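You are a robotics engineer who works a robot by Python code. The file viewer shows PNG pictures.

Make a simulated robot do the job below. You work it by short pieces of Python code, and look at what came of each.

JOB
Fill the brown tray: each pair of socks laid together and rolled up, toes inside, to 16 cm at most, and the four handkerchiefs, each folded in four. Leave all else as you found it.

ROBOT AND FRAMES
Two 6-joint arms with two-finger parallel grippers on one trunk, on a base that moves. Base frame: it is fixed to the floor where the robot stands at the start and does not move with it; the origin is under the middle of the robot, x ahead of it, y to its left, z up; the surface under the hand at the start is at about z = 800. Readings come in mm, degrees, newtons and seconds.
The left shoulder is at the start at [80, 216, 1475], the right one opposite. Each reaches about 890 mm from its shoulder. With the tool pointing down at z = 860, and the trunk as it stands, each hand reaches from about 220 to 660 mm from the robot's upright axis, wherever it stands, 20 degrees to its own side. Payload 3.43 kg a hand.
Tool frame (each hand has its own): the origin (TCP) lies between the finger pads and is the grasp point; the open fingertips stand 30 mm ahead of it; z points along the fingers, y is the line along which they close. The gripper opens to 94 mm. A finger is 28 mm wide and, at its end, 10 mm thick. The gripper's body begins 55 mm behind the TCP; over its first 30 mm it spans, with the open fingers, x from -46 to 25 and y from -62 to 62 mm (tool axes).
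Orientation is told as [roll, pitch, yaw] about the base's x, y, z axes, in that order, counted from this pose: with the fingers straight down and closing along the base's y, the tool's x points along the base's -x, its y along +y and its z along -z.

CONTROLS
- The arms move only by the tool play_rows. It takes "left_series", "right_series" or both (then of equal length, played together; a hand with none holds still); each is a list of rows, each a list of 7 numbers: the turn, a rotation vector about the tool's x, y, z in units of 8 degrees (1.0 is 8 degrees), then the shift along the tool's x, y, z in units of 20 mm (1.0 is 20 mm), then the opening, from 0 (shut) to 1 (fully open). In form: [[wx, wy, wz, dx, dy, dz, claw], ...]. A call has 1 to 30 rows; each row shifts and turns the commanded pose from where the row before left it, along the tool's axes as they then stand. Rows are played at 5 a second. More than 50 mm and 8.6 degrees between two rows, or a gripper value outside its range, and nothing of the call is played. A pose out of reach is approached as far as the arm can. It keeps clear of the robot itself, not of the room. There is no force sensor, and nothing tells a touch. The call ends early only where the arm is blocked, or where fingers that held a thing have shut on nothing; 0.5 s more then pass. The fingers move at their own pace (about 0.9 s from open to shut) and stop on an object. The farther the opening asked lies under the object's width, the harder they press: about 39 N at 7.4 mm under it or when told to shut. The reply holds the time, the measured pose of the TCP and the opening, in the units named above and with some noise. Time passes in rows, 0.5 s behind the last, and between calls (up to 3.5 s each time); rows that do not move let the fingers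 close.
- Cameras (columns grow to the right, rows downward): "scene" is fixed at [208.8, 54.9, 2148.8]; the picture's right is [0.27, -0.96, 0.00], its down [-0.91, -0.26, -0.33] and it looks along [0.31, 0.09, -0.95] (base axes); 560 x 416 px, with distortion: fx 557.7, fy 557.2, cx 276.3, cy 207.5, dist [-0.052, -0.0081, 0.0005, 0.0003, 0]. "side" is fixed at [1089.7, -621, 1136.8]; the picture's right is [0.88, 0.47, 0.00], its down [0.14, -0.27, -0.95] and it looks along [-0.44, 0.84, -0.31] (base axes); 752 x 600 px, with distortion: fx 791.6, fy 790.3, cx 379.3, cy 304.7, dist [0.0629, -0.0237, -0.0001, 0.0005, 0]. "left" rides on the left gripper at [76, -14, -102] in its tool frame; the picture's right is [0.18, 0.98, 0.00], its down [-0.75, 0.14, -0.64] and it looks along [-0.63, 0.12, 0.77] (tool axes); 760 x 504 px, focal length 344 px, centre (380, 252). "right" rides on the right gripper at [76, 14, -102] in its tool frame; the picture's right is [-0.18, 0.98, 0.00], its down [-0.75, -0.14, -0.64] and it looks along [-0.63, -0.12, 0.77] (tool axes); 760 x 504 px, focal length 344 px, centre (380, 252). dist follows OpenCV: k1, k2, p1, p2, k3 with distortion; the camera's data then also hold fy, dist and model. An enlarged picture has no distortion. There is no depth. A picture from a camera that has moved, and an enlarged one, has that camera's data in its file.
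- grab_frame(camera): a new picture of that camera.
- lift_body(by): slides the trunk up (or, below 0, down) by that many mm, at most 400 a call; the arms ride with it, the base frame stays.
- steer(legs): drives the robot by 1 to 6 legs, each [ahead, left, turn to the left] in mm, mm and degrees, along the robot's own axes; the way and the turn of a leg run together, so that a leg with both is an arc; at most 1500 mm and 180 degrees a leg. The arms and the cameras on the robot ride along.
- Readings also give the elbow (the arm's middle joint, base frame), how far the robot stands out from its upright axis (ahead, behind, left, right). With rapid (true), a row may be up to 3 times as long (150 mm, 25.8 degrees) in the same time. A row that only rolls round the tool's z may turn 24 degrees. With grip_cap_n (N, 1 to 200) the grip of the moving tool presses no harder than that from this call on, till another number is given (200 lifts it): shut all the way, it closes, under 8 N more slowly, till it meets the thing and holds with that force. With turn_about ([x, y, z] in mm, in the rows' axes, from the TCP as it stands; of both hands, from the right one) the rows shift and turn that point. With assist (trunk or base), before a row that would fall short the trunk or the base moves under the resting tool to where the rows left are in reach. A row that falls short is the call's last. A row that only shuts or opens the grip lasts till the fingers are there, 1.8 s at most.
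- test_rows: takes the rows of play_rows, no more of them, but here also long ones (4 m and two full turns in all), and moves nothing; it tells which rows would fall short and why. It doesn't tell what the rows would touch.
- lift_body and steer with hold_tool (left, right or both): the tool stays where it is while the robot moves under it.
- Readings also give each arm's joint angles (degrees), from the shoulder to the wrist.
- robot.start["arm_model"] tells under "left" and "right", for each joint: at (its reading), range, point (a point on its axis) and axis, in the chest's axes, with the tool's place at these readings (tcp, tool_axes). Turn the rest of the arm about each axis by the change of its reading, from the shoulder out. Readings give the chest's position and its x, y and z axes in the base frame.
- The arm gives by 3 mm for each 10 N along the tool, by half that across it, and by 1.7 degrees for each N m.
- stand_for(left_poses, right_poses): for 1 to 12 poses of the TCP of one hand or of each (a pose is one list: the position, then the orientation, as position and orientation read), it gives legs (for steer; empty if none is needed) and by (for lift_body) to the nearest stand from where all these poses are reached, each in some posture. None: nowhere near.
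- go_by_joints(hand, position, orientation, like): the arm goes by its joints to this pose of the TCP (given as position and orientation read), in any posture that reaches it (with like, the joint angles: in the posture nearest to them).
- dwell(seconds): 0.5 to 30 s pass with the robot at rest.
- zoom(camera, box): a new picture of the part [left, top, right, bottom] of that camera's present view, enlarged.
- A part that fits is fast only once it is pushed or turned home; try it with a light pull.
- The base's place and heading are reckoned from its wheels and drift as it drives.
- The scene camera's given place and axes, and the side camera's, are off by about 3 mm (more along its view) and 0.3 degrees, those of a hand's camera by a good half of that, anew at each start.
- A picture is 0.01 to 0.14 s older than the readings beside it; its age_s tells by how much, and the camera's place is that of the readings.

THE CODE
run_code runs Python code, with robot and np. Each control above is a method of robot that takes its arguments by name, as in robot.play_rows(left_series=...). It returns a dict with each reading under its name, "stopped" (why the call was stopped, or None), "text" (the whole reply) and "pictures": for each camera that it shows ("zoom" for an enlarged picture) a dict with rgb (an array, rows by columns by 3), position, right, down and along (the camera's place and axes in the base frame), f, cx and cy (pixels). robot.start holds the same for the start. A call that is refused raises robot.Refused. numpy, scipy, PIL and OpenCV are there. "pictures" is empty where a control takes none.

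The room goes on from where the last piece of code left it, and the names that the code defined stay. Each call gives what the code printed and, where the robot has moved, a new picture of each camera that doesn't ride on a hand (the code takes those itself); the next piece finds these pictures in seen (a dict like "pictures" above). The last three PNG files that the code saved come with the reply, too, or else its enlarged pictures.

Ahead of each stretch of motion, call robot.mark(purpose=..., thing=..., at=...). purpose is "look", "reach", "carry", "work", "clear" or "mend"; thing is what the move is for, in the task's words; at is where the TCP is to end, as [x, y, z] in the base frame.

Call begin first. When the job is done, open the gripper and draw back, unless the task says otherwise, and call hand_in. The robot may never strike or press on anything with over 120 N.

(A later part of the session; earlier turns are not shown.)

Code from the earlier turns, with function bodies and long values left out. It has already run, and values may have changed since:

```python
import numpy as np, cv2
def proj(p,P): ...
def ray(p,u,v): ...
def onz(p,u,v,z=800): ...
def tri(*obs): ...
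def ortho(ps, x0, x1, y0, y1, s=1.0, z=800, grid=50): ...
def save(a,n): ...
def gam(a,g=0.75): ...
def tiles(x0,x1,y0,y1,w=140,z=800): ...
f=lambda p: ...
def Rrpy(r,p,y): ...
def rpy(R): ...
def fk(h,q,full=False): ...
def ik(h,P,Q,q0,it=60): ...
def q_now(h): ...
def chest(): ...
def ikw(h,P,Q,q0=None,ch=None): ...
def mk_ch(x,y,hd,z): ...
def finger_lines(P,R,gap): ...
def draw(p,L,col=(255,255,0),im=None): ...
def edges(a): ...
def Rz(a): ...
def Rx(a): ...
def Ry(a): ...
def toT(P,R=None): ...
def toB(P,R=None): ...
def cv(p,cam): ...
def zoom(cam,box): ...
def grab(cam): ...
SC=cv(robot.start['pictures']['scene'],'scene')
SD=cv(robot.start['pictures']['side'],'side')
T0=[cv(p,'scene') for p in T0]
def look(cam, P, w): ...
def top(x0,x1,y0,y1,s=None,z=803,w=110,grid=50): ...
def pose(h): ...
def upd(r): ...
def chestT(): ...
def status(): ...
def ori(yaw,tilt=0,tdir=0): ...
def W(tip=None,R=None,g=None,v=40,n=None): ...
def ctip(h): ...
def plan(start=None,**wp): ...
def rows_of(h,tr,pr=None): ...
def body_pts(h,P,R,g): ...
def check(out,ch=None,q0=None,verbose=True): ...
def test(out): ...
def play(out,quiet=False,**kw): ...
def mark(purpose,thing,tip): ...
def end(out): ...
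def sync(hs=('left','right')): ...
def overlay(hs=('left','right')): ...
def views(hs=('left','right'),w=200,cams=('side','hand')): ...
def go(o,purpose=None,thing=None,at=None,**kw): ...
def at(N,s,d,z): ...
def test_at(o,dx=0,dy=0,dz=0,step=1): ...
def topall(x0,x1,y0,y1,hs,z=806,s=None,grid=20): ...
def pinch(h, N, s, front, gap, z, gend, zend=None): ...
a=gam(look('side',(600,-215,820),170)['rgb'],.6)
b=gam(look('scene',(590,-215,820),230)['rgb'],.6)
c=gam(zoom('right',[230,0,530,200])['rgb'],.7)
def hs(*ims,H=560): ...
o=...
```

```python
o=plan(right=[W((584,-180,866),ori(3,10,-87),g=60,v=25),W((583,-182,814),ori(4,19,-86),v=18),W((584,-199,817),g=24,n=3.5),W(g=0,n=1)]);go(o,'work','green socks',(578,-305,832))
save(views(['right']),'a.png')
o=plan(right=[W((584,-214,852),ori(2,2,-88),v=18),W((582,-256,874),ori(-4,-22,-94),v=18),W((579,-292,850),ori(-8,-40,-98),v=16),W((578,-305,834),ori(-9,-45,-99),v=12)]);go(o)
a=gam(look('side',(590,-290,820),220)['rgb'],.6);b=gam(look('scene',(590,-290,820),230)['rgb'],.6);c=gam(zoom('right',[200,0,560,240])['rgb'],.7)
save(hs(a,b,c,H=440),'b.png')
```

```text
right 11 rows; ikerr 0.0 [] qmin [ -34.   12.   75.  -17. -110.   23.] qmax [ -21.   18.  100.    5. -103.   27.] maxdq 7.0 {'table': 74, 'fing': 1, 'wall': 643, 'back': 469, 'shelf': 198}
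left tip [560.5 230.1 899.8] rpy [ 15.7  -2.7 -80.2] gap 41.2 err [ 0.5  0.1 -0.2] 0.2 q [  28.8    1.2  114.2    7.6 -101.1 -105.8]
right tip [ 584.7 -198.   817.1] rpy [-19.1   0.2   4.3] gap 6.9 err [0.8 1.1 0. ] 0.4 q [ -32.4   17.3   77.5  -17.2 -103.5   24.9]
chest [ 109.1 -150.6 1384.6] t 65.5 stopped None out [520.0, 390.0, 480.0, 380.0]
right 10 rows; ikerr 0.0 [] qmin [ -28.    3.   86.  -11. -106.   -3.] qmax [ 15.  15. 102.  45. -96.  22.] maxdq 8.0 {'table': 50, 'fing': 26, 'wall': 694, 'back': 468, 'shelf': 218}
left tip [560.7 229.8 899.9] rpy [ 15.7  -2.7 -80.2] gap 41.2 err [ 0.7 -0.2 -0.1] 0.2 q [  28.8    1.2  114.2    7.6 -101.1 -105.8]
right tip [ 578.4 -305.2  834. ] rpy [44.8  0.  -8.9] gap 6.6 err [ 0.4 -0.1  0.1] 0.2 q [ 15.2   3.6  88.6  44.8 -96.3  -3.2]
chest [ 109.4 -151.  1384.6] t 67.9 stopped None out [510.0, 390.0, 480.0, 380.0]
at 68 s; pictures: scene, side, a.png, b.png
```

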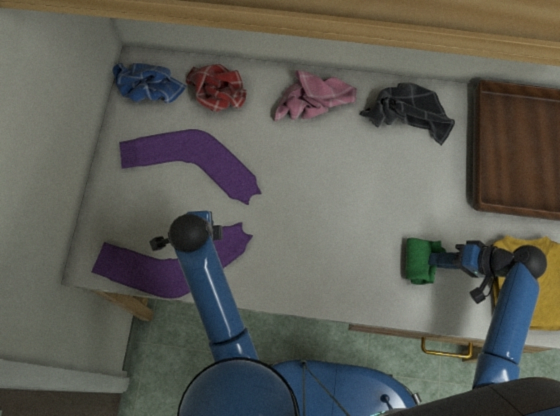

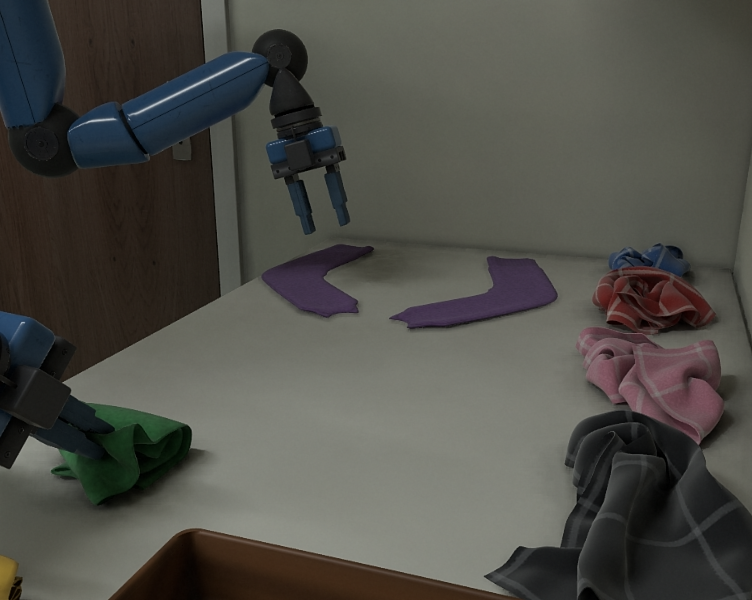

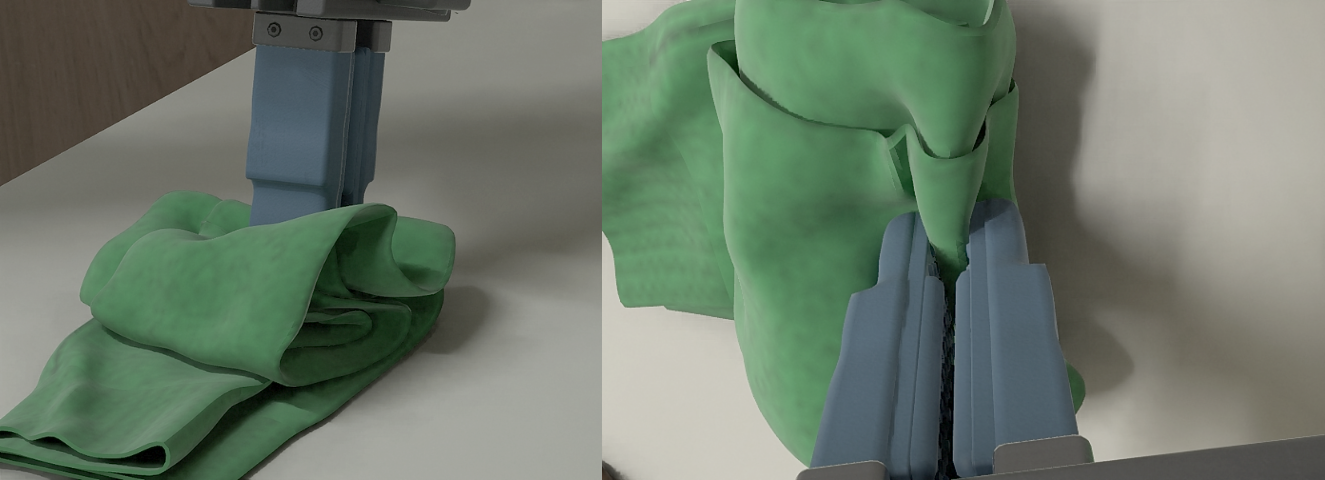

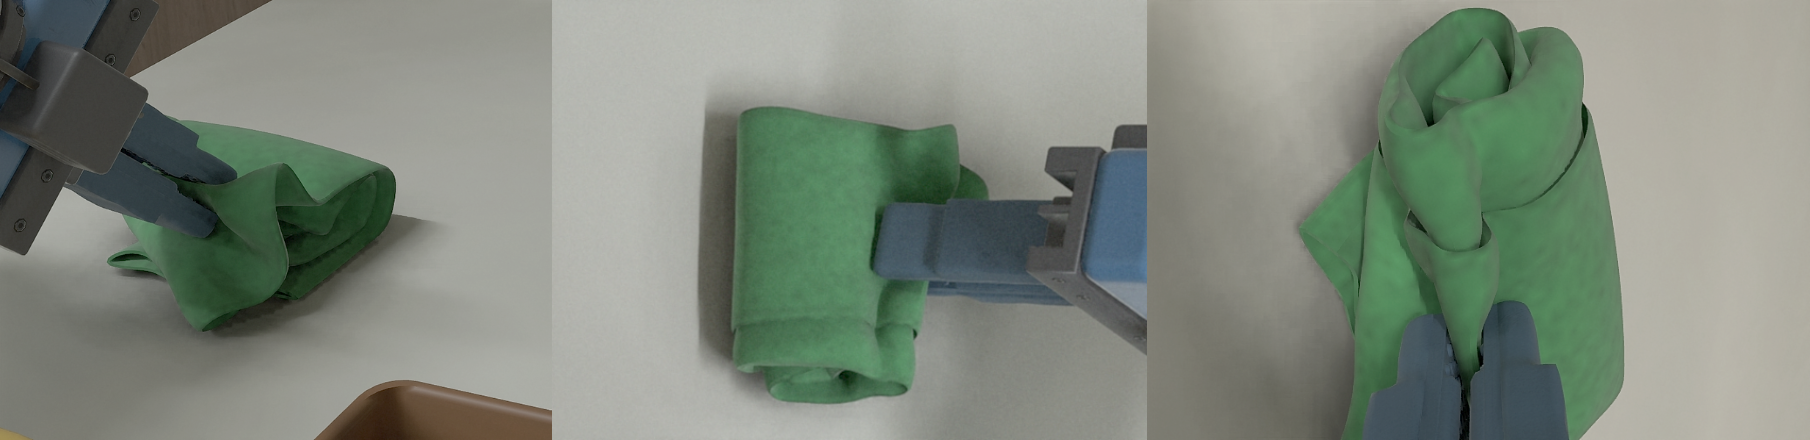

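```python
o=plan(right=[W((578,-310,832),v=10),W(g=22,n=3),W((576,-336,868),ori(-7,-32,-97),g=40,v=22),W((580,-290,885),ori(-4,-2,-94),g=94,v=25)]);go(o,'reach','green sock roll',(580,-285,803))
save(views(['right'],w=250,cams=('side','wide')),'a.png')
save(topall(480,700,-400,-180,['right'],z=815),'b.png')
```

```text
right 10 rows; ikerr 0.0 [] qmin [ -10.    4.   88.    2. -112.   -4.] qmax [ 16.   9. 106.  45. -96.  15.] maxdq 8.0 {'table': 48, 'fing': 17, 'wall': 821, 'back': 472, 'shelf': 200}
left tip [560.7 230.4 899.6] rpy [ 15.7  -2.7 -80.2] gap 41.2 err [ 0.7  0.4 -0.4] 0.2 q [  28.8    1.2  114.2    7.6 -101.1 -105.8]
right tip [ 580.  -289.3  884.8] rpy [ 1.9  0.1 -4.1] gap 94.1 err [ 0.   0.7 -0.2] 0.2 q [ -10.4    8.6  104.     2.1 -112.2   14.9]
chest [ 109.5 -150.2 1384.6] t 71.0 stopped None out [520.0, 390.0, 480.0, 380.0]
at 71 s; pictures: scene, side, a.png, b.png
```

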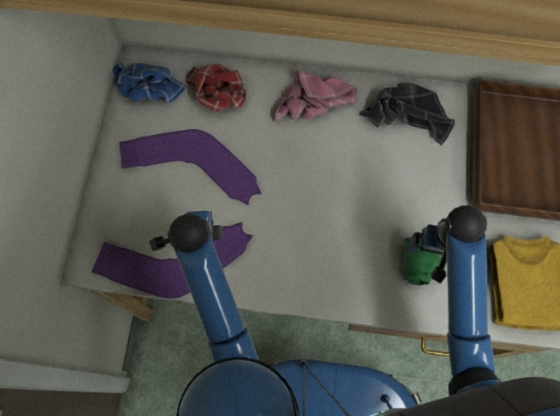

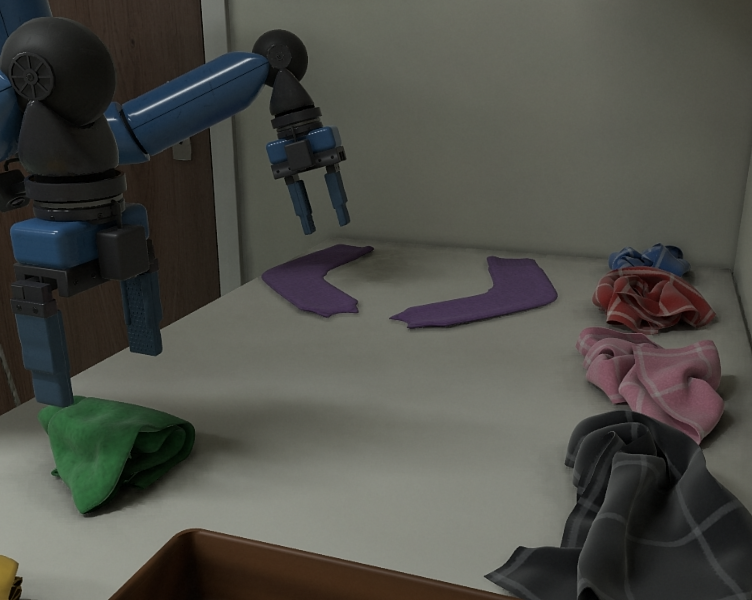

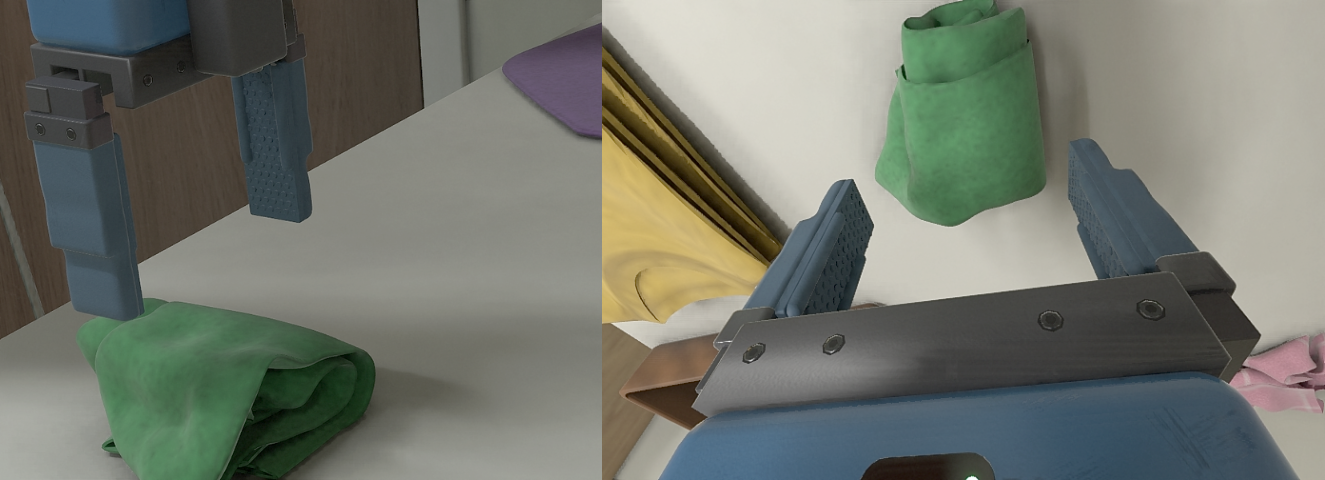

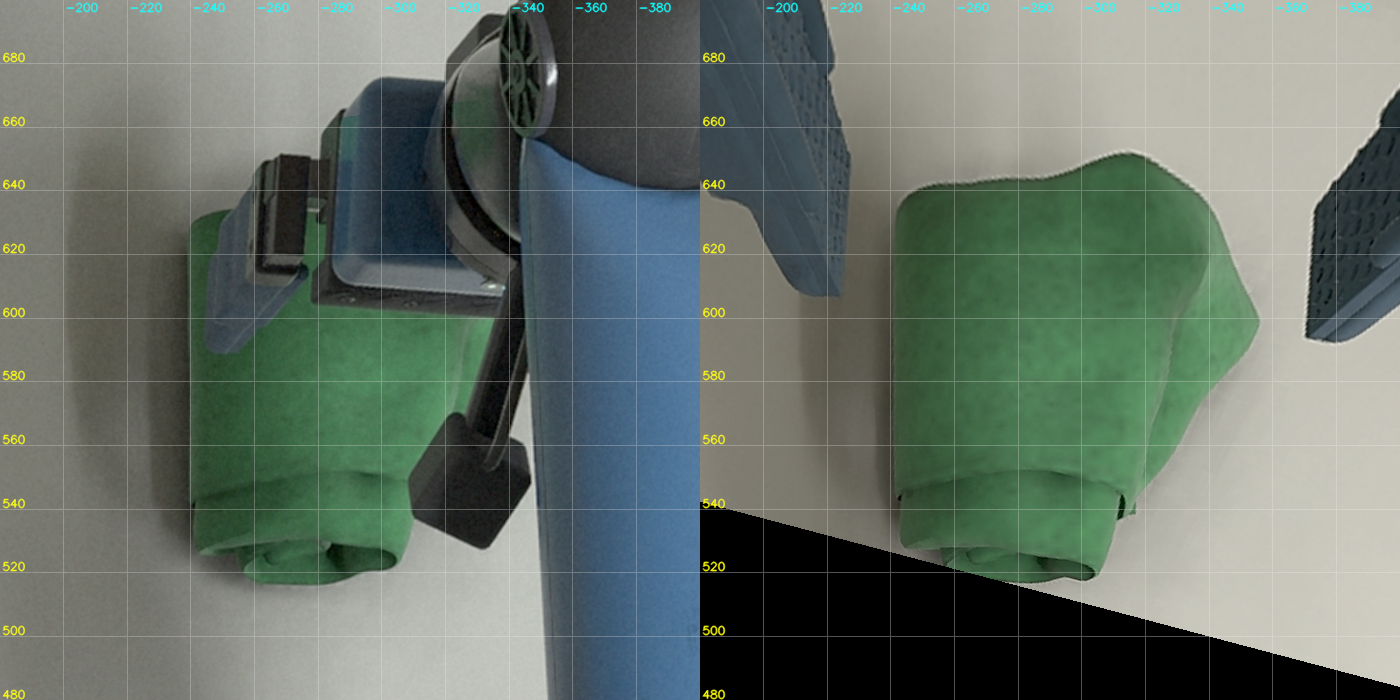

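```python
Rg=ori(-6,38,-6)
o=plan(right=[W((548,-282,858),ori(-6,30,-6),v=25),W((586,-287,809),Rg,v=16),W(g=26,n=4)]);go(o)
save(views(['right'],w=250,cams=('side','hand')),'a.png')
```

```text
right 12 rows; ikerr 0.0 [] qmin [ -22.  -15.  105.  -19. -105.   17.] qmax [-13.   1. 118.  -1. -58.  32.] maxdq 10.0 {'table': 41, 'fing': 1, 'wall': 803, 'back': 504, 'shelf': 234}
left tip [560.4 230.1 899.9] rpy [ 15.7  -2.7 -80.2] gap 41.2 err [ 0.4  0.  -0.1] 0.2 q [  28.8    1.2  114.2    7.6 -101.1 -105.8]
right tip [ 585.9 -286.4  809.7] rpy [ -0.  -38.   -6.1] gap 26.7 err [-0.1  0.7  0.7] 0.1 q [-21.  -13.2 104.7 -19.  -58.1  31.9]
chest [ 109.  -150.7 1384.6] t 75.7 stopped None out [490.0, 390.0, 480.0, 380.0]
at 76 s; pictures: scene, side, a.png
```

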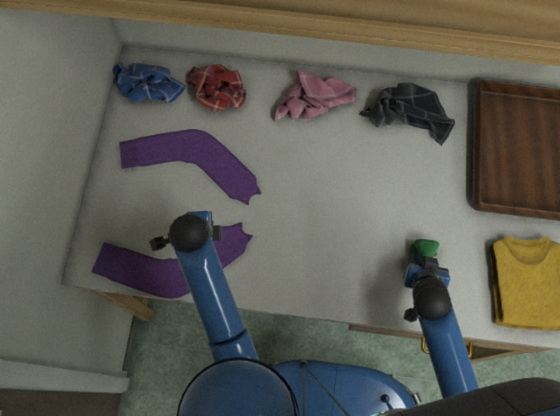

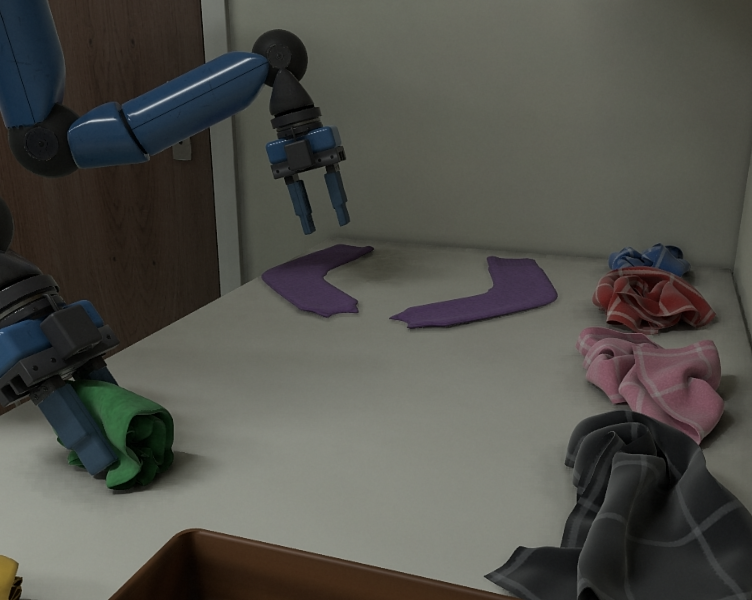

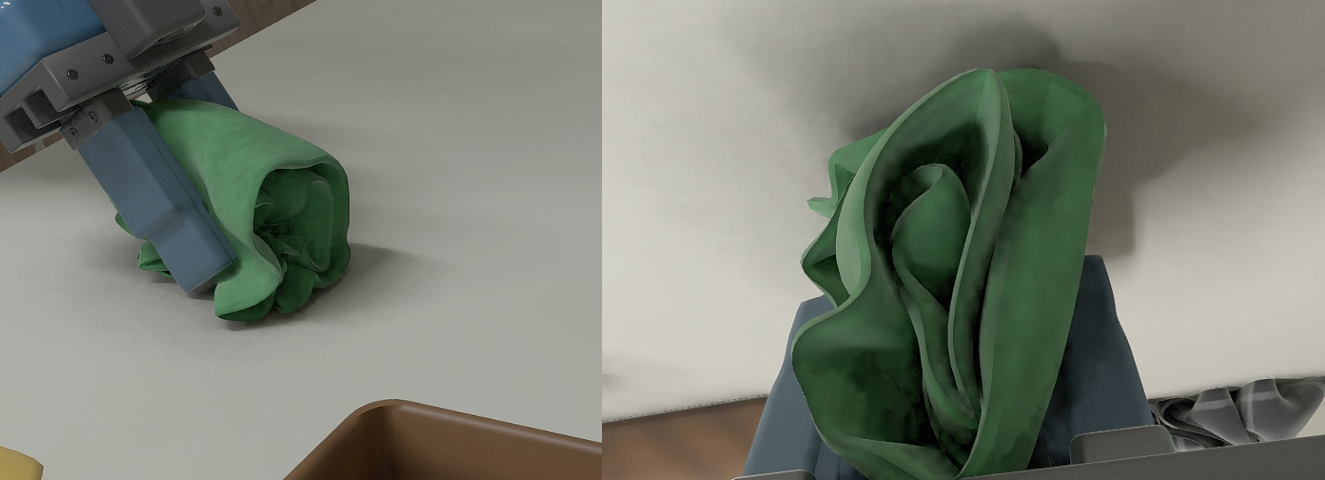

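```python
o=plan(right=[W((600,-295,880),v=25),W((690,-400,955),ori(-6,40,-6),v=38),W((800,-500,975),ori(0,38,0),v=38)]);go(o,'carry','green sock roll',(1020,-490,815))
save(np.vstack([gam(grab('right')['rgb'],.7),gam(grab('left')['rgb'],.7)]),'a.png')
```

```text
right 11 rows; ikerr 0.0 [] qmin [-20. -13.  90. -18. -79. -15.] qmax [ 15.  24. 119.  10. -62.  30.] maxdq 9.0 {'table': 67, 'fing': 27, 'wall': 808, 'back': 298, 'shelf': 130}
left tip [560.9 229.9 899.8] rpy [ 15.7  -2.7 -80.2] gap 41.2 err [ 0.9 -0.2 -0.2] 0.2 q [  28.8    1.2  114.2    7.6 -101.1 -105.8]
right tip [ 801.7 -499.3  973.7] rpy [  0.1 -37.8  -0.3] gap 27.1 err [ 1.8  0.7 -1.2] 0.3 q [ 15.3  24.   89.2   9.7 -76.6 -14.5]
chest [ 109.7 -151.  1384.6] t 79.7 stopped None out [710.0, 390.0, 480.0, 390.0]
at 80 s; pictures: scene, side, a.png
```

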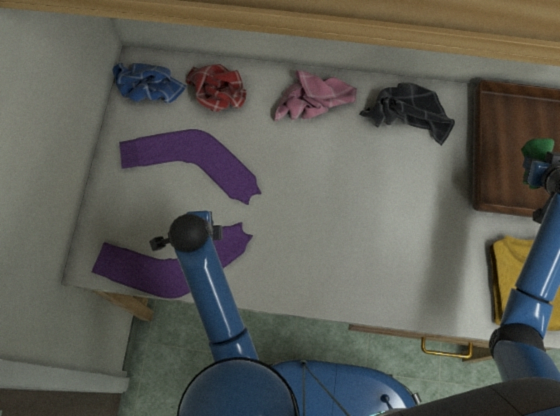

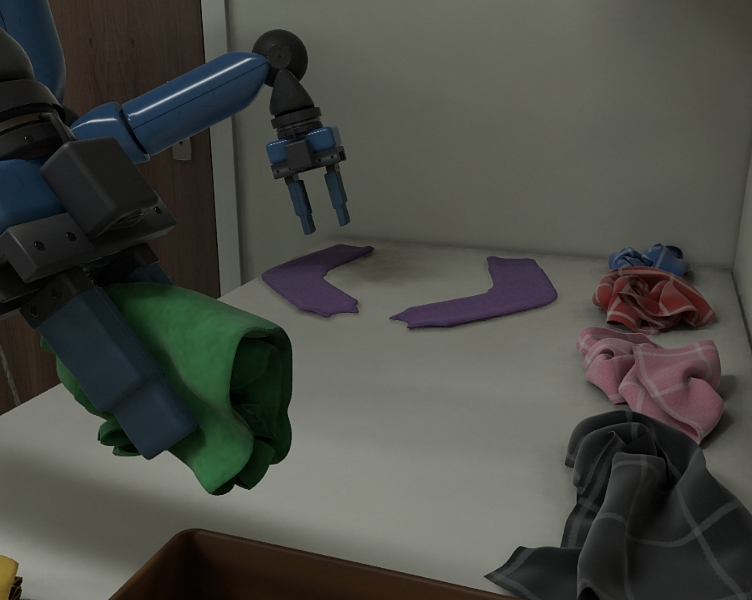

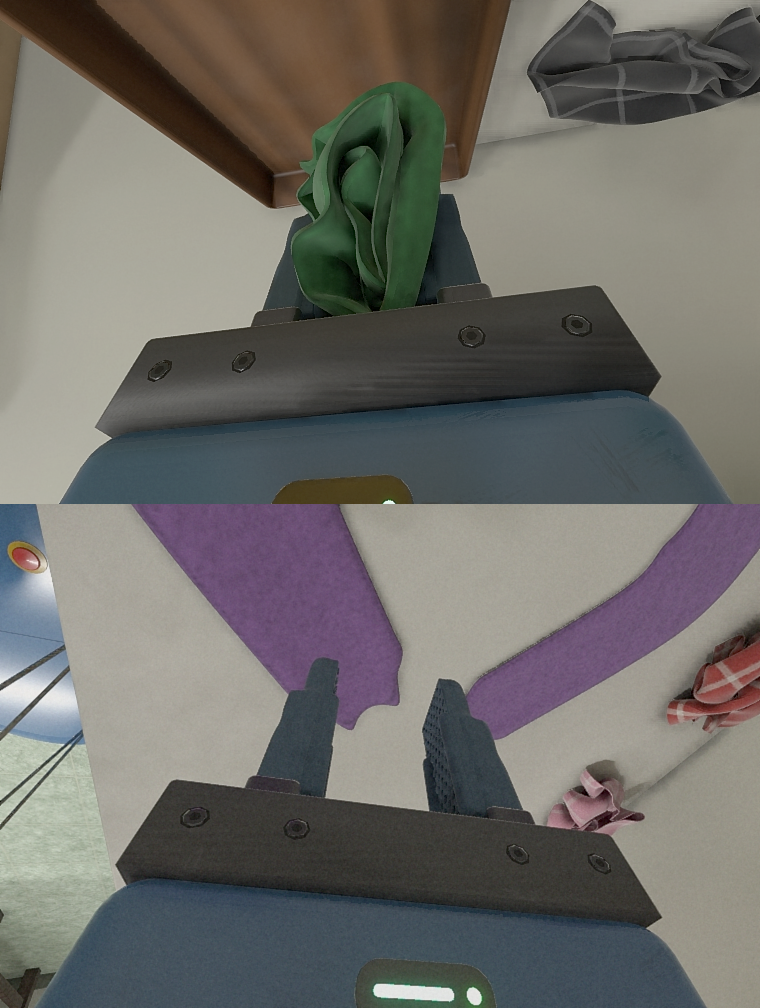

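```python
pr=grab('right')
tr0=[p for p in T0]
# rim height from the near left corner (side + scene), far corners (hand + scene)
sc=robot.start['pictures']['scene']
print('rim near-left',tri((SD,188,530),(SC,474,209)))
print('rim far-left',tri((pr,466,179),(SC,474,80)))
for z in(803,845):
    print(z,[onz(pr,u,v,z).round() for u,v in((272,207),(276,175),(466,179),(458,145),(0,35),(25,0),(511,0))])
save(hs(gam(ortho(pr,700,1150,-800,-350,1.5,z=804),.6),gam(ortho(pr,700,1150,-800,-350,1.5,z=845),.6),gam(ortho(T0,700,1150,-800,-350,1.5,z=845),.6)),'a.png')
```

```text
rim near-left (array([ 722.52, -400.66,  842.56]), [np.float64(3.3656636023706423), np.float64(3.3656636023704936)])
rim far-left (array([1096.73, -407.36,  846.  ]), [np.float64(9.336520398465924), np.float64(9.33652039846602)])
803 [array([1196., -731.,  803.]), array([1087., -673.,  803.]), array([1215., -397.,  803.]), array([1094., -418.,  803.]), array([ 822., -752.,  803.]), array([ 806., -710.,  803.]), array([ 887., -393.,  803.])]
845 [array([1098., -686.,  845.]), array([1008., -638.,  845.]), array([1113., -413.,  845.]), array([1014., -430.,  845.]), array([ 792., -703.,  845.]), array([ 779., -669.,  845.]), array([ 845., -410.,  845.])]
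at 80 s; pictures: a.png
```

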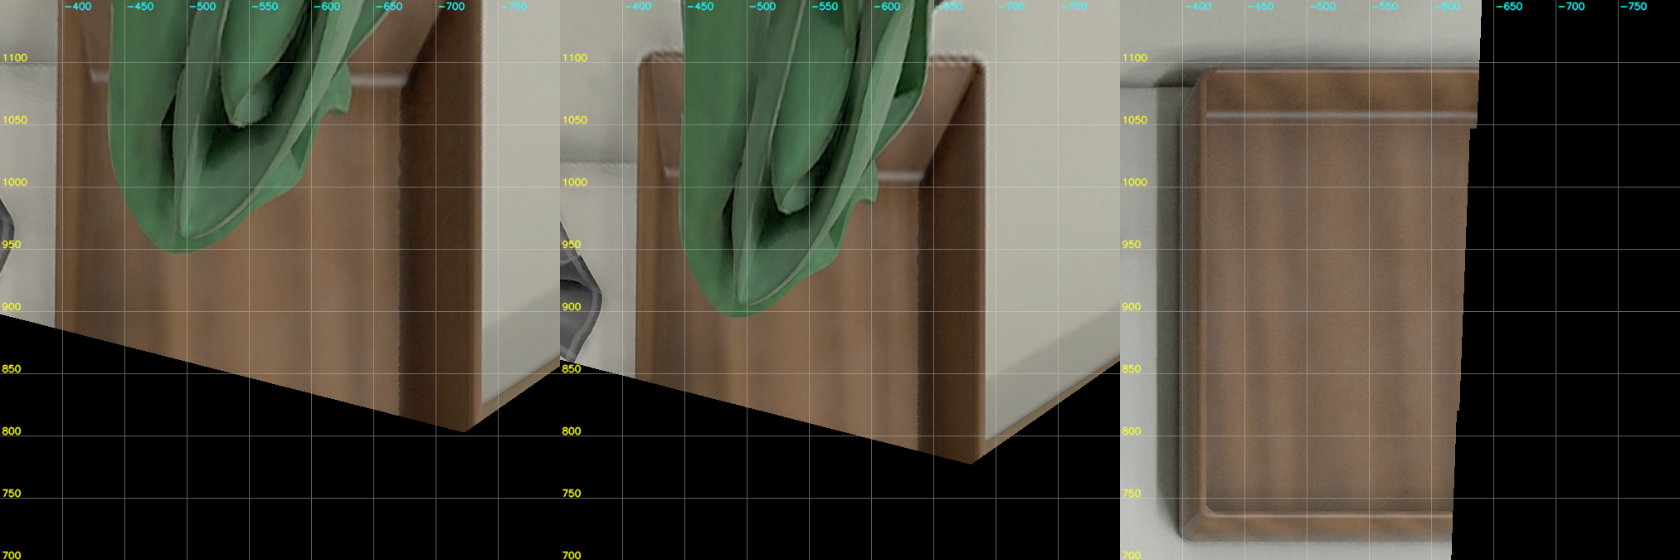

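```python
ps=zoom('scene',[270,330,390,416]);pl=zoom('left',[0,100,240,340]);pd=zoom('side',[0,250,200,450])
save(hs(gam(ps['rgb'],.6),gam(pl['rgb'],.7),gam(pd['rgb'],.6),H=500),'a.png')
print(ps['rgb'].shape,pl['rgb'].shape,pd['rgb'].shape)
```

```text
(414, 560, 3) (504, 760, 3) (599, 752, 3)
at 80 s; pictures: none, as the robot has not moved
```

View /workdir/runs/start0/a.png

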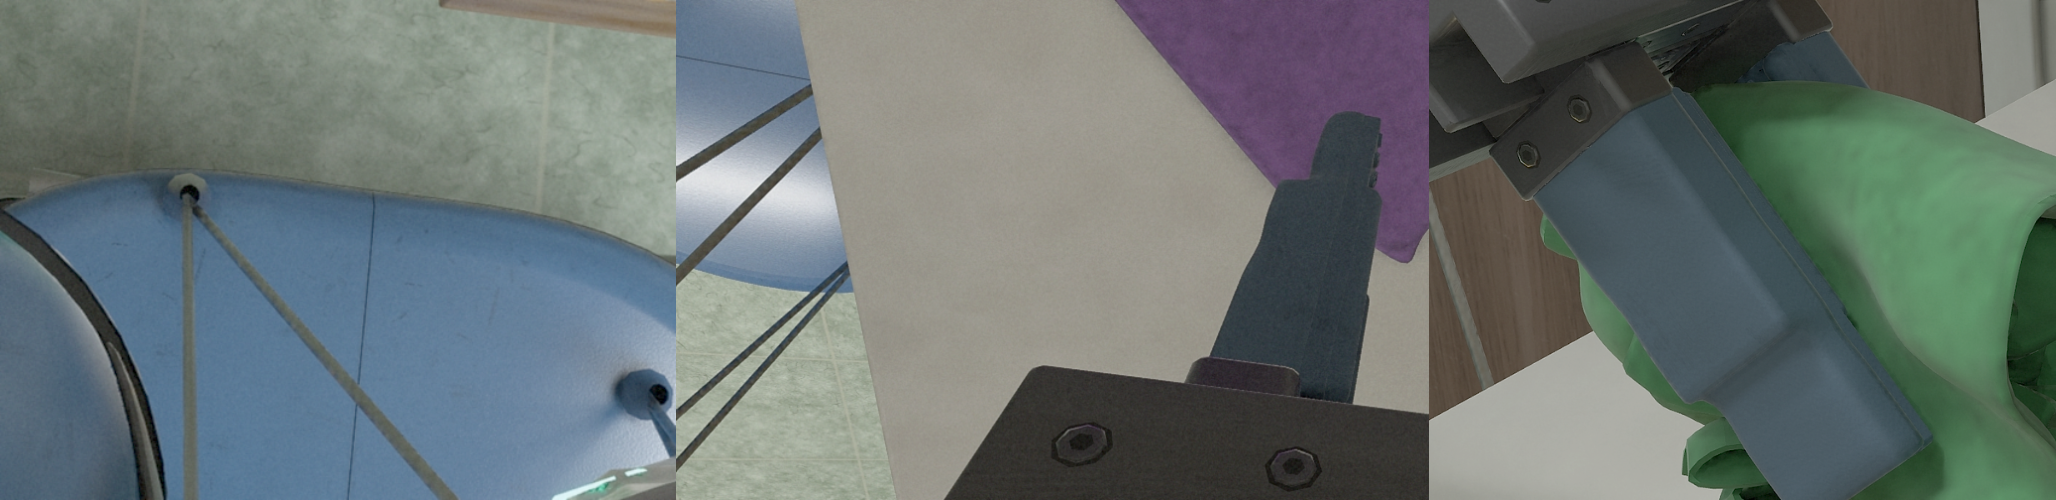

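```python
def plane(p,a,b,s):
    n=np.cross(ray(p,a[0]*s,a[1]*s),ray(p,b[0]*s,b[1]*s));return n,n@p['position']
for sa,sb,ha,hb in(((188,200),(190,500),(136,88),(0,175)),((195,205),(455,498),(144,130),(0,280))):
    n1,d1=plane(ps,sa,sb,414/500);n2,d2=plane(pl,ha,hb,504/500)
    for z in(300,760,800,1000):
        print(z,np.linalg.solve(np.array([n1,n2,[0,0,1]]),[d1,d2,z])-chestT()[0]*[1,1,0])
for bx,by,bz in((204,-151,1240),(230,-151,1300),(230,-250,1320),(230,-300,1350),(230,-300,1385)):
    c,A=mk_ch(bx,by,0,bz);R=ori(-8,40,-8);P=np.array([1022,-605,813])-30*R[:,2]
    print(bx,by,bz,ik('right',P-c,R,q_now('right')))
```

```text
300 [214.81 107.17 300.  ]
760 [115.59 115.25 760.  ]
800 [106.96 115.96 800.  ]
1000 [  63.82  119.47 1000.  ]
300 [199.67  83.51 300.  ]
760 [151.29  77.09 760.  ]
800 [147.08  76.53 800.  ]
1000 [ 126.05   73.73 1000.  ]
204 -151 1240 (array([ 20.26,  53.7 ,  31.66,  10.83, -46.53, -16.96]), np.float64(0.00277050440519797))
230 -151 1300 (array([ 21.12,  49.46,  28.99,  13.12, -39.95, -20.26]), np.float64(0.008622958346680178))
230 -250 1320 (array([ 11.87,  40.77,  41.95,   3.65, -42.85,  -5.66]), np.float64(0.0018639390677674477))
230 -300 1350 (array([  6.92,  41.07,  35.77,  -1.16, -36.85,   1.75]), np.float64(0.04191955464751999))
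230 -300 1385 (array([  6.92,  54.63,   2.  ,  -2.1 , -16.  ,   2.82]), np.float64(5.725076107709487))
at 80 s; pictures: none, as the robot has not moved
```

```python
mark('carry','green sock roll',(1020,-603,813))
r=robot.steer(legs=[[103,-125,0]]);upd(r)
r=robot.lift_body(by=-62);upd(r);sync();status()
o=plan(right=[W((985,-606,872),ori(-4,38,-4),v=28),W((1018,-603,815),ori(-4,38,-4),v=16)]);go(o)
save(hs(gam(grab('right')['rgb'],.7),gam(look('scene',(980,-560,820),300)['rgb'],.6)),'a.png')
```

```text
left tip [664.  106.  838.4] rpy [ 15.7  -2.7 -79.9] gap 41.2 err [0. 0. 0.] 0.0 q [  28.8    1.3  114.2    7.6 -101.2 -105.8]
right tip [ 906.8 -622.8  912.3] rpy [ -0.1 -38.    0.5] gap 27.1 err [0. 0. 0.] 0.0 q [ 15.4  23.9  89.4  10.  -76.6 -15.2]
chest [ 213.9 -277.1 1322.8] t 83.3 stopped None out [710.0, 380.0, 480.0, 390.0]
right 8 rows; ikerr 0.0 [] qmin [ 10.  27.  34.   5. -72. -13.] qmax [ 14.  45.  82.   8. -42.  -8.] maxdq 8.0 {'table': 47, 'fing': 7, 'wall': 1064, 'back': 78, 'shelf': 192}
left tip [662.7 106.1 837.7] rpy [ 15.8  -2.7 -79.9] gap 41.2 err [-1.3  0.1 -0.7] 0.1 q [  28.9    1.1  114.2    7.6 -101.1 -105.9]
right tip [1017.6 -603.   817. ] rpy [ -0.1 -38.1  -3.6] gap 27.4 err [-0.5 -0.1  2. ] 0.4 q [  9.7  45.1  35.    5.6 -42.3  -9. ]
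chest [ 213.1 -276.6 1322.8] t 85.4 stopped None out [820.0, 380.0, 480.0, 370.0]
at 85 s; pictures: scene, side, a.png
```

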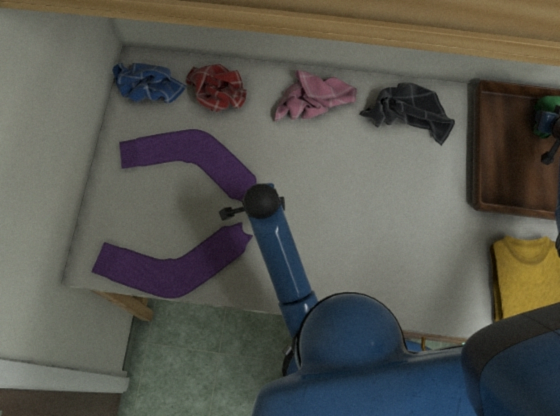

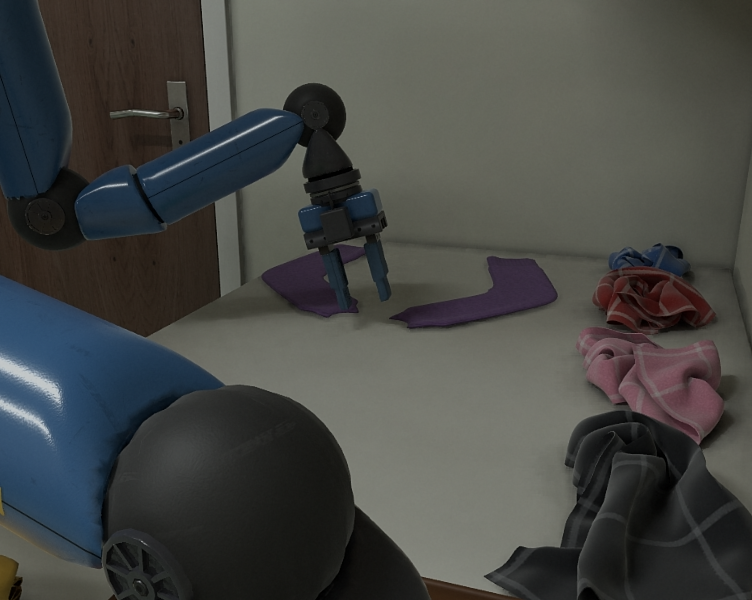

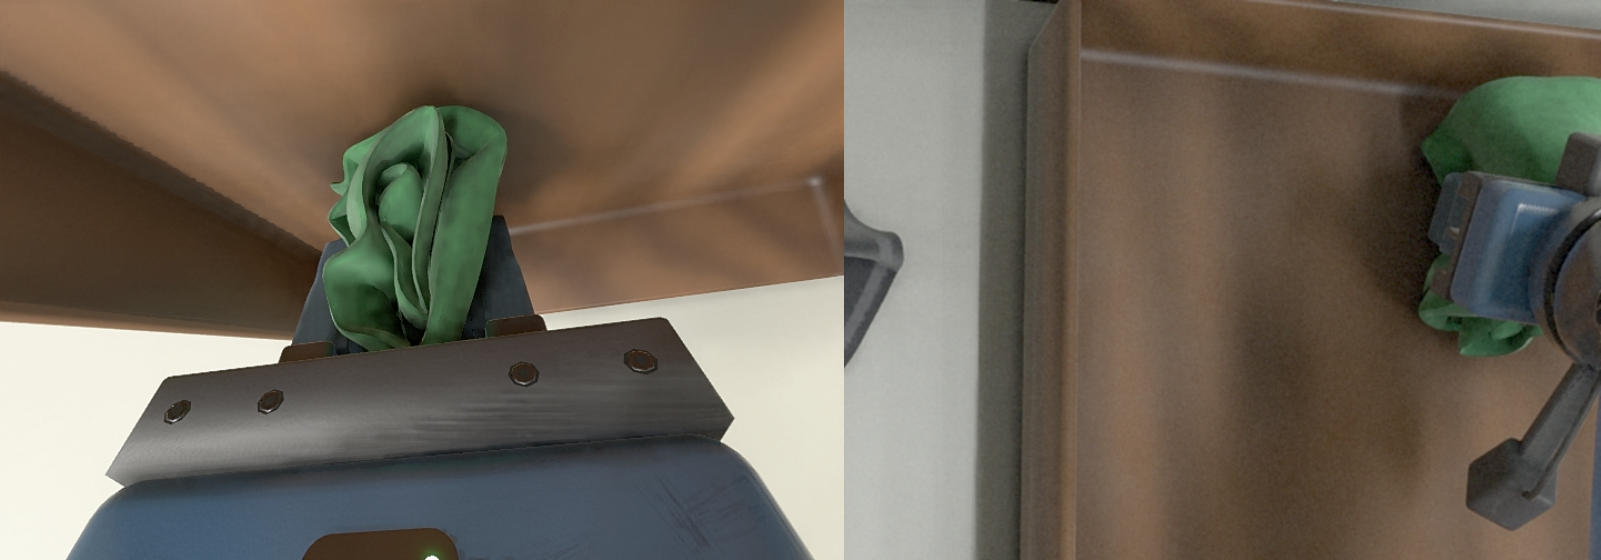

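```python
o=plan(right=[W(g=86,n=5),W((985,-601,880),v=22),W((900,-575,935),ori(0,30,0),g=70,v=35)]);go(o,'clear','green sock roll')
save(hs(gam(grab('right')['rgb'],.7),gam(look('scene',(980,-560,820),300)['rgb'],.6)),'a.png')
```

```text
right 12 rows; ikerr 0.0 [] qmin [  9.  28.  33.   4. -89.  -9.] qmax [ 10.  46.  91.   5. -41.  -7.] maxdq 11.0 {'table': 47, 'fing': 7, 'wall': 1052, 'back': 76, 'shelf': 140}
left tip [662.9 106.1 837.7] rpy [ 15.7  -2.7 -79.9] gap 41.2 err [-1.1  0.1 -0.7] 0.0 q [  28.8    1.1  114.2    7.6 -101.1 -105.9]
right tip [ 900.  -575.   935.7] rpy [ -0.  -30.1   0.1] gap 70.0 err [-0.1 -0.   0.7] 0.1 q [  9.4  27.5  91.4   4.8 -89.   -8.4]
chest [ 213.3 -276.8 1322.8] t 89.2 stopped None out [700.0, 380.0, 480.0, 350.0]
at 89 s; pictures: scene, side, a.png
```

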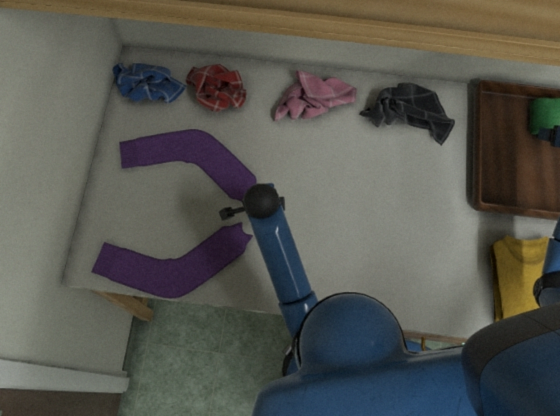

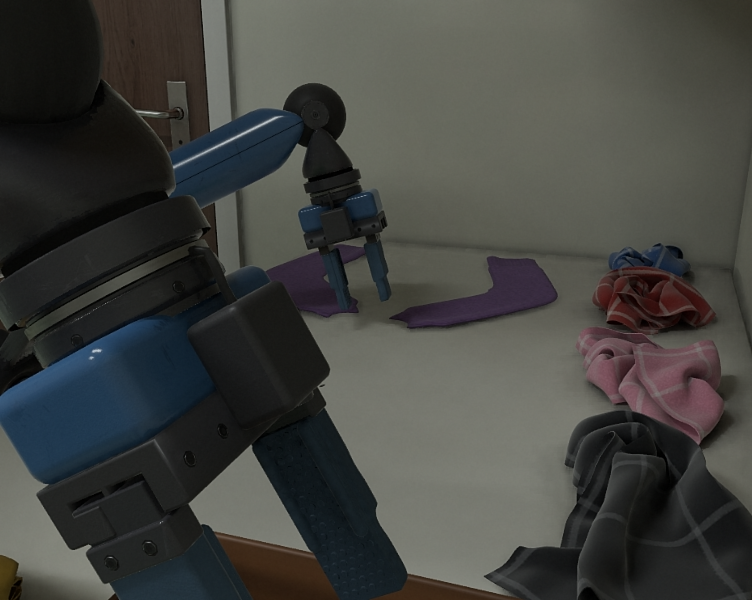

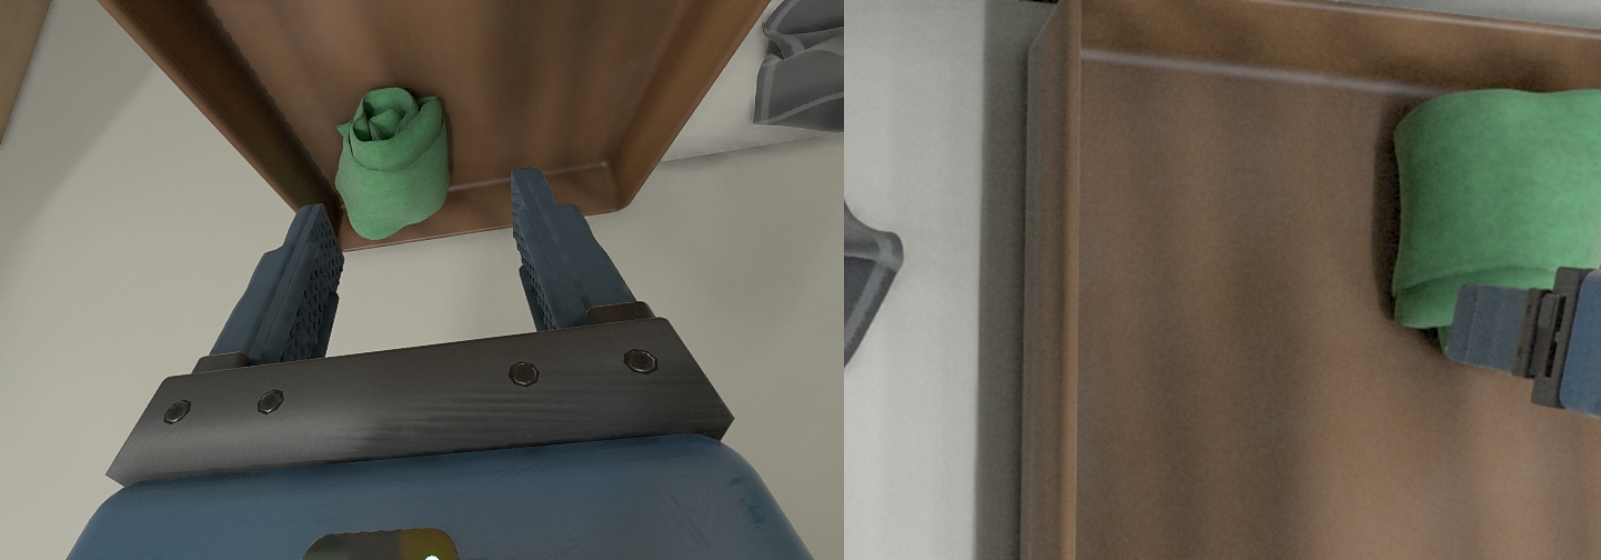

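```python
A=ortho(T0,390,900,100,600,2,z=803,grid=20);B=ortho([cv(robot.start['pictures']['left'],'left')],390,900,100,600,2,z=803,grid=20)
save(top(390,900,100,600,2,grid=20),'a.png')
ch=mk_ch(170,140,0,1385)
S={'left':[np.array([560,480,910.]),ori(90,5),.45],'right':[np.array([615,190,910.]),ori(100,5),.45]}
o=plan(start=S,left=[W((520,480,801),ori(92)),W((560,480,900),ori(92,10)),W((700,482,960),ori(85,20)),W((850,470,945),ori(80,25)),W((768,472,818),ori(75,35,-15))],
 right=[W((606,188,801),ori(108)),W((630,190,900),ori(105,10)),W((730,188,960),ori(92,20)),W((835,178,945),ori(80,25)),W((708,182,818),ori(73,35,-15))])
check(o,ch,{'left':[20,0,100,0,-90,70],'right':[-30,20,80,0,-90,-70]})
```

```text
left 22 rows; ikerr 0.0 [] qmin [  13.  -10.   81.    0. -109.   49.] qmax [ 25.  28. 124.  22. -65.  69.] maxdq 9.0 {'table': 52, 'fing': 0, 'wall': 29, 'back': 228, 'shelf': 107}
right 22 rows; ikerr 0.0 [] qmin [ -42.   13.   72.  -30. -105.  -71.] qmax [-28.  34. 100.  -0. -73. -27.] maxdq 7.0 {'table': 51, 'fing': 0, 'wall': 319, 'back': 243, 'shelf': 106}
 hands apart 137
at 89 s; pictures: a.png
```

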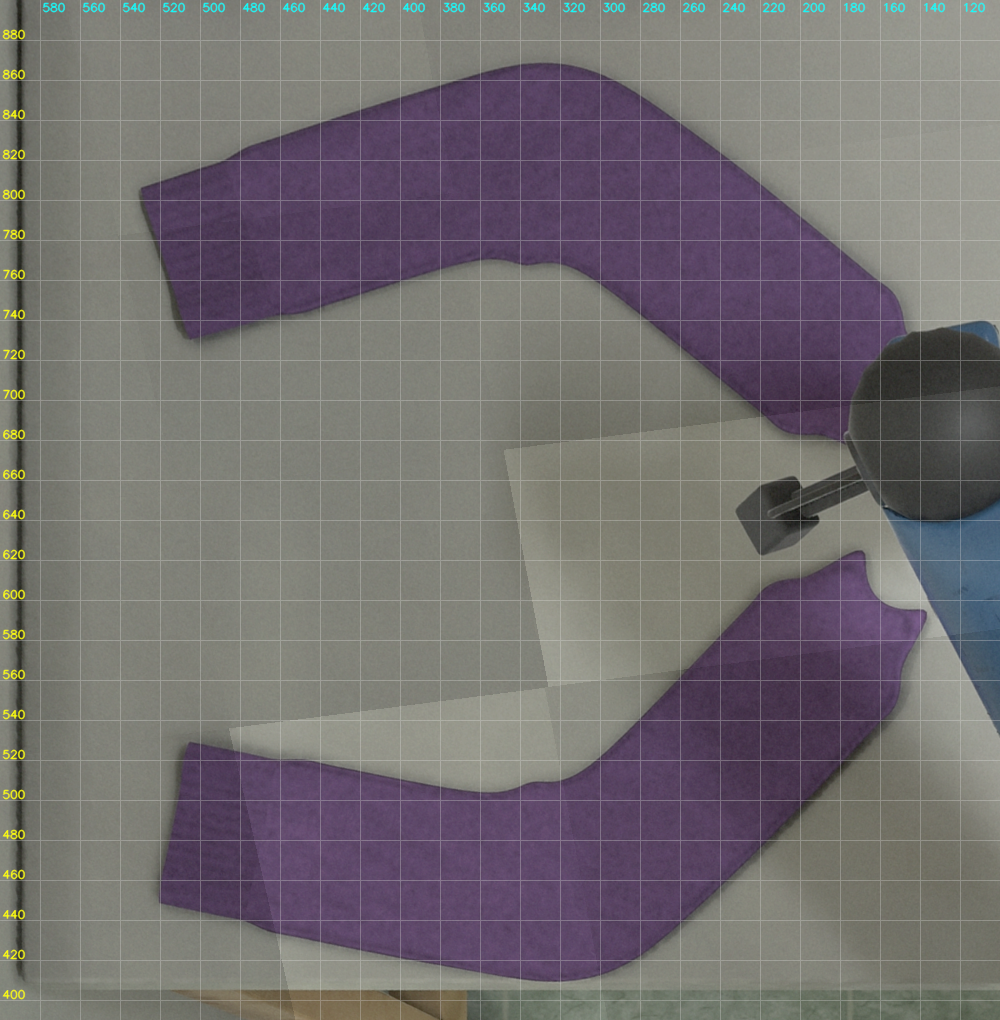

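```python
mark('reach','purple socks',(515,481,801))
r=robot.lift_body(by=62);upd(r);sync()
d=np.array([170-213.3,140+276.8,0])
o=plan(left=[W(np.array([540,478,870])-d,ori(92,4),42)],right=[W((790,-420,940),ori(50,20,0),50),W(np.array([625,185,880])-d,ori(108,2),42)][-1:])
check(o);test(o)
```

```text
left 21 rows; ikerr 0.0 [] qmin [  22.   -7.  115.   -2. -108.  -97.] qmax [  28.    0.  119.    7. -100.   68.] maxdq 9.0 {'table': 150, 'fing': 67, 'wall': 393, 'back': 401, 'shelf': 189}
right 21 rows; ikerr 0.0 [] qmin [ -36.   14.   92.   -1. -107.  -73.] qmax [  8.  26. 102.   6. -90. -12.] maxdq 4.0 {'table': 162, 'fing': 78, 'wall': 760, 'back': 204, 'shelf': 82}
 hands apart 159
TEST: every row is in reach
at 91 s; pictures: scene, side
```

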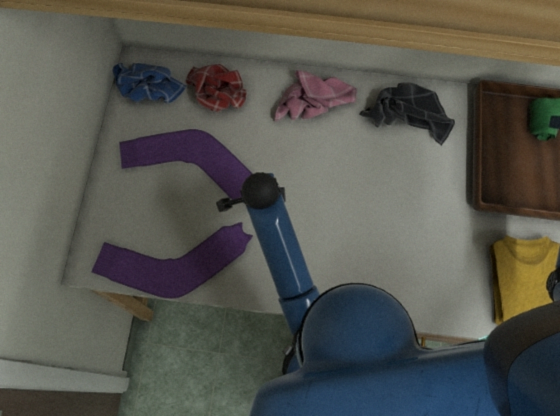

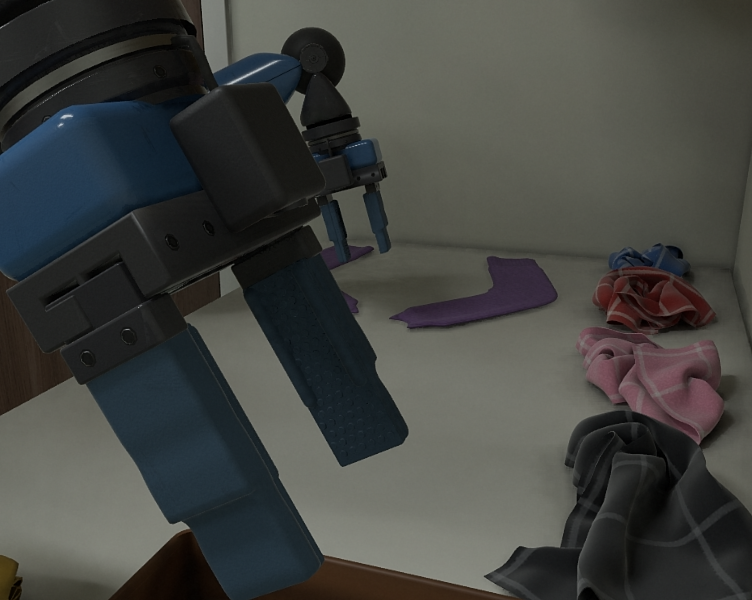

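```python
play(o)
r=robot.steer(legs=[[-43,414,0]]);upd(r);sync();status()
def odo_check(h,x0,x1,y0,y1,z=803,s=2):
    A=ortho(tiles(x0,x1,y0,y1),x0,x1,y0,y1,s,z,grid=0);B=ortho(grab(h),x0,x1,y0,y1,s,z,grid=0)
    o=gam(A,.6).copy();o[edges(B)]=(255,255,0);return o
save(overlay(),'a.png')
A=ortho(T0,390,720,100,600,2.5,z=803,grid=0);o_=gam(A,.6).copy()
o_[edges(ortho(grab('left'),390,720,100,600,2.5,803,grid=0))]=(255,255,0);o_[edges(ortho(grab('right'),390,720,100,600,2.5,803,grid=0))]=(255,0,0);save(o_,'b.png')
```

```text
left tip [584.2  61.5 870.4] rpy [-4.1  0.  92.1] gap 41.2 err [0.9 0.2 0.4] 0.2 q [  24.3   -7.2  119.2    1.7 -108.2   68.5]
right tip [ 668.4 -231.2  881.1] rpy [ -1.9   0.4 107.9] gap 41.9 err [0.1 0.5 1.1] 0.2 q [ -35.5   16.5   92.5   -1.  -107.4  -72.9]
chest [ 213.7 -277.  1384.5] t 95.3 stopped None out [510.0, 380.0, 390.0, 340.0]
left tip [547.3 465.3 871.1] rpy [-4.1 -0.1 91.6] gap 41.2 err [0. 0. 0.] 0.0 q [  24.3   -7.3  119.3    1.7 -108.2   68.4]
right tip [629.8 172.1 881.2] rpy [ -1.9   0.3 107.4] gap 41.9 err [0. 0. 0.] 0.0 q [ -35.5   16.5   92.6   -1.  -107.4  -72.8]
chest [ 174.8  129.  1384.5] t 98.5 stopped None out [510.0, 400.0, 390.0, 340.0]
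at 99 s; pictures: scene, side, a.png, b.png
```

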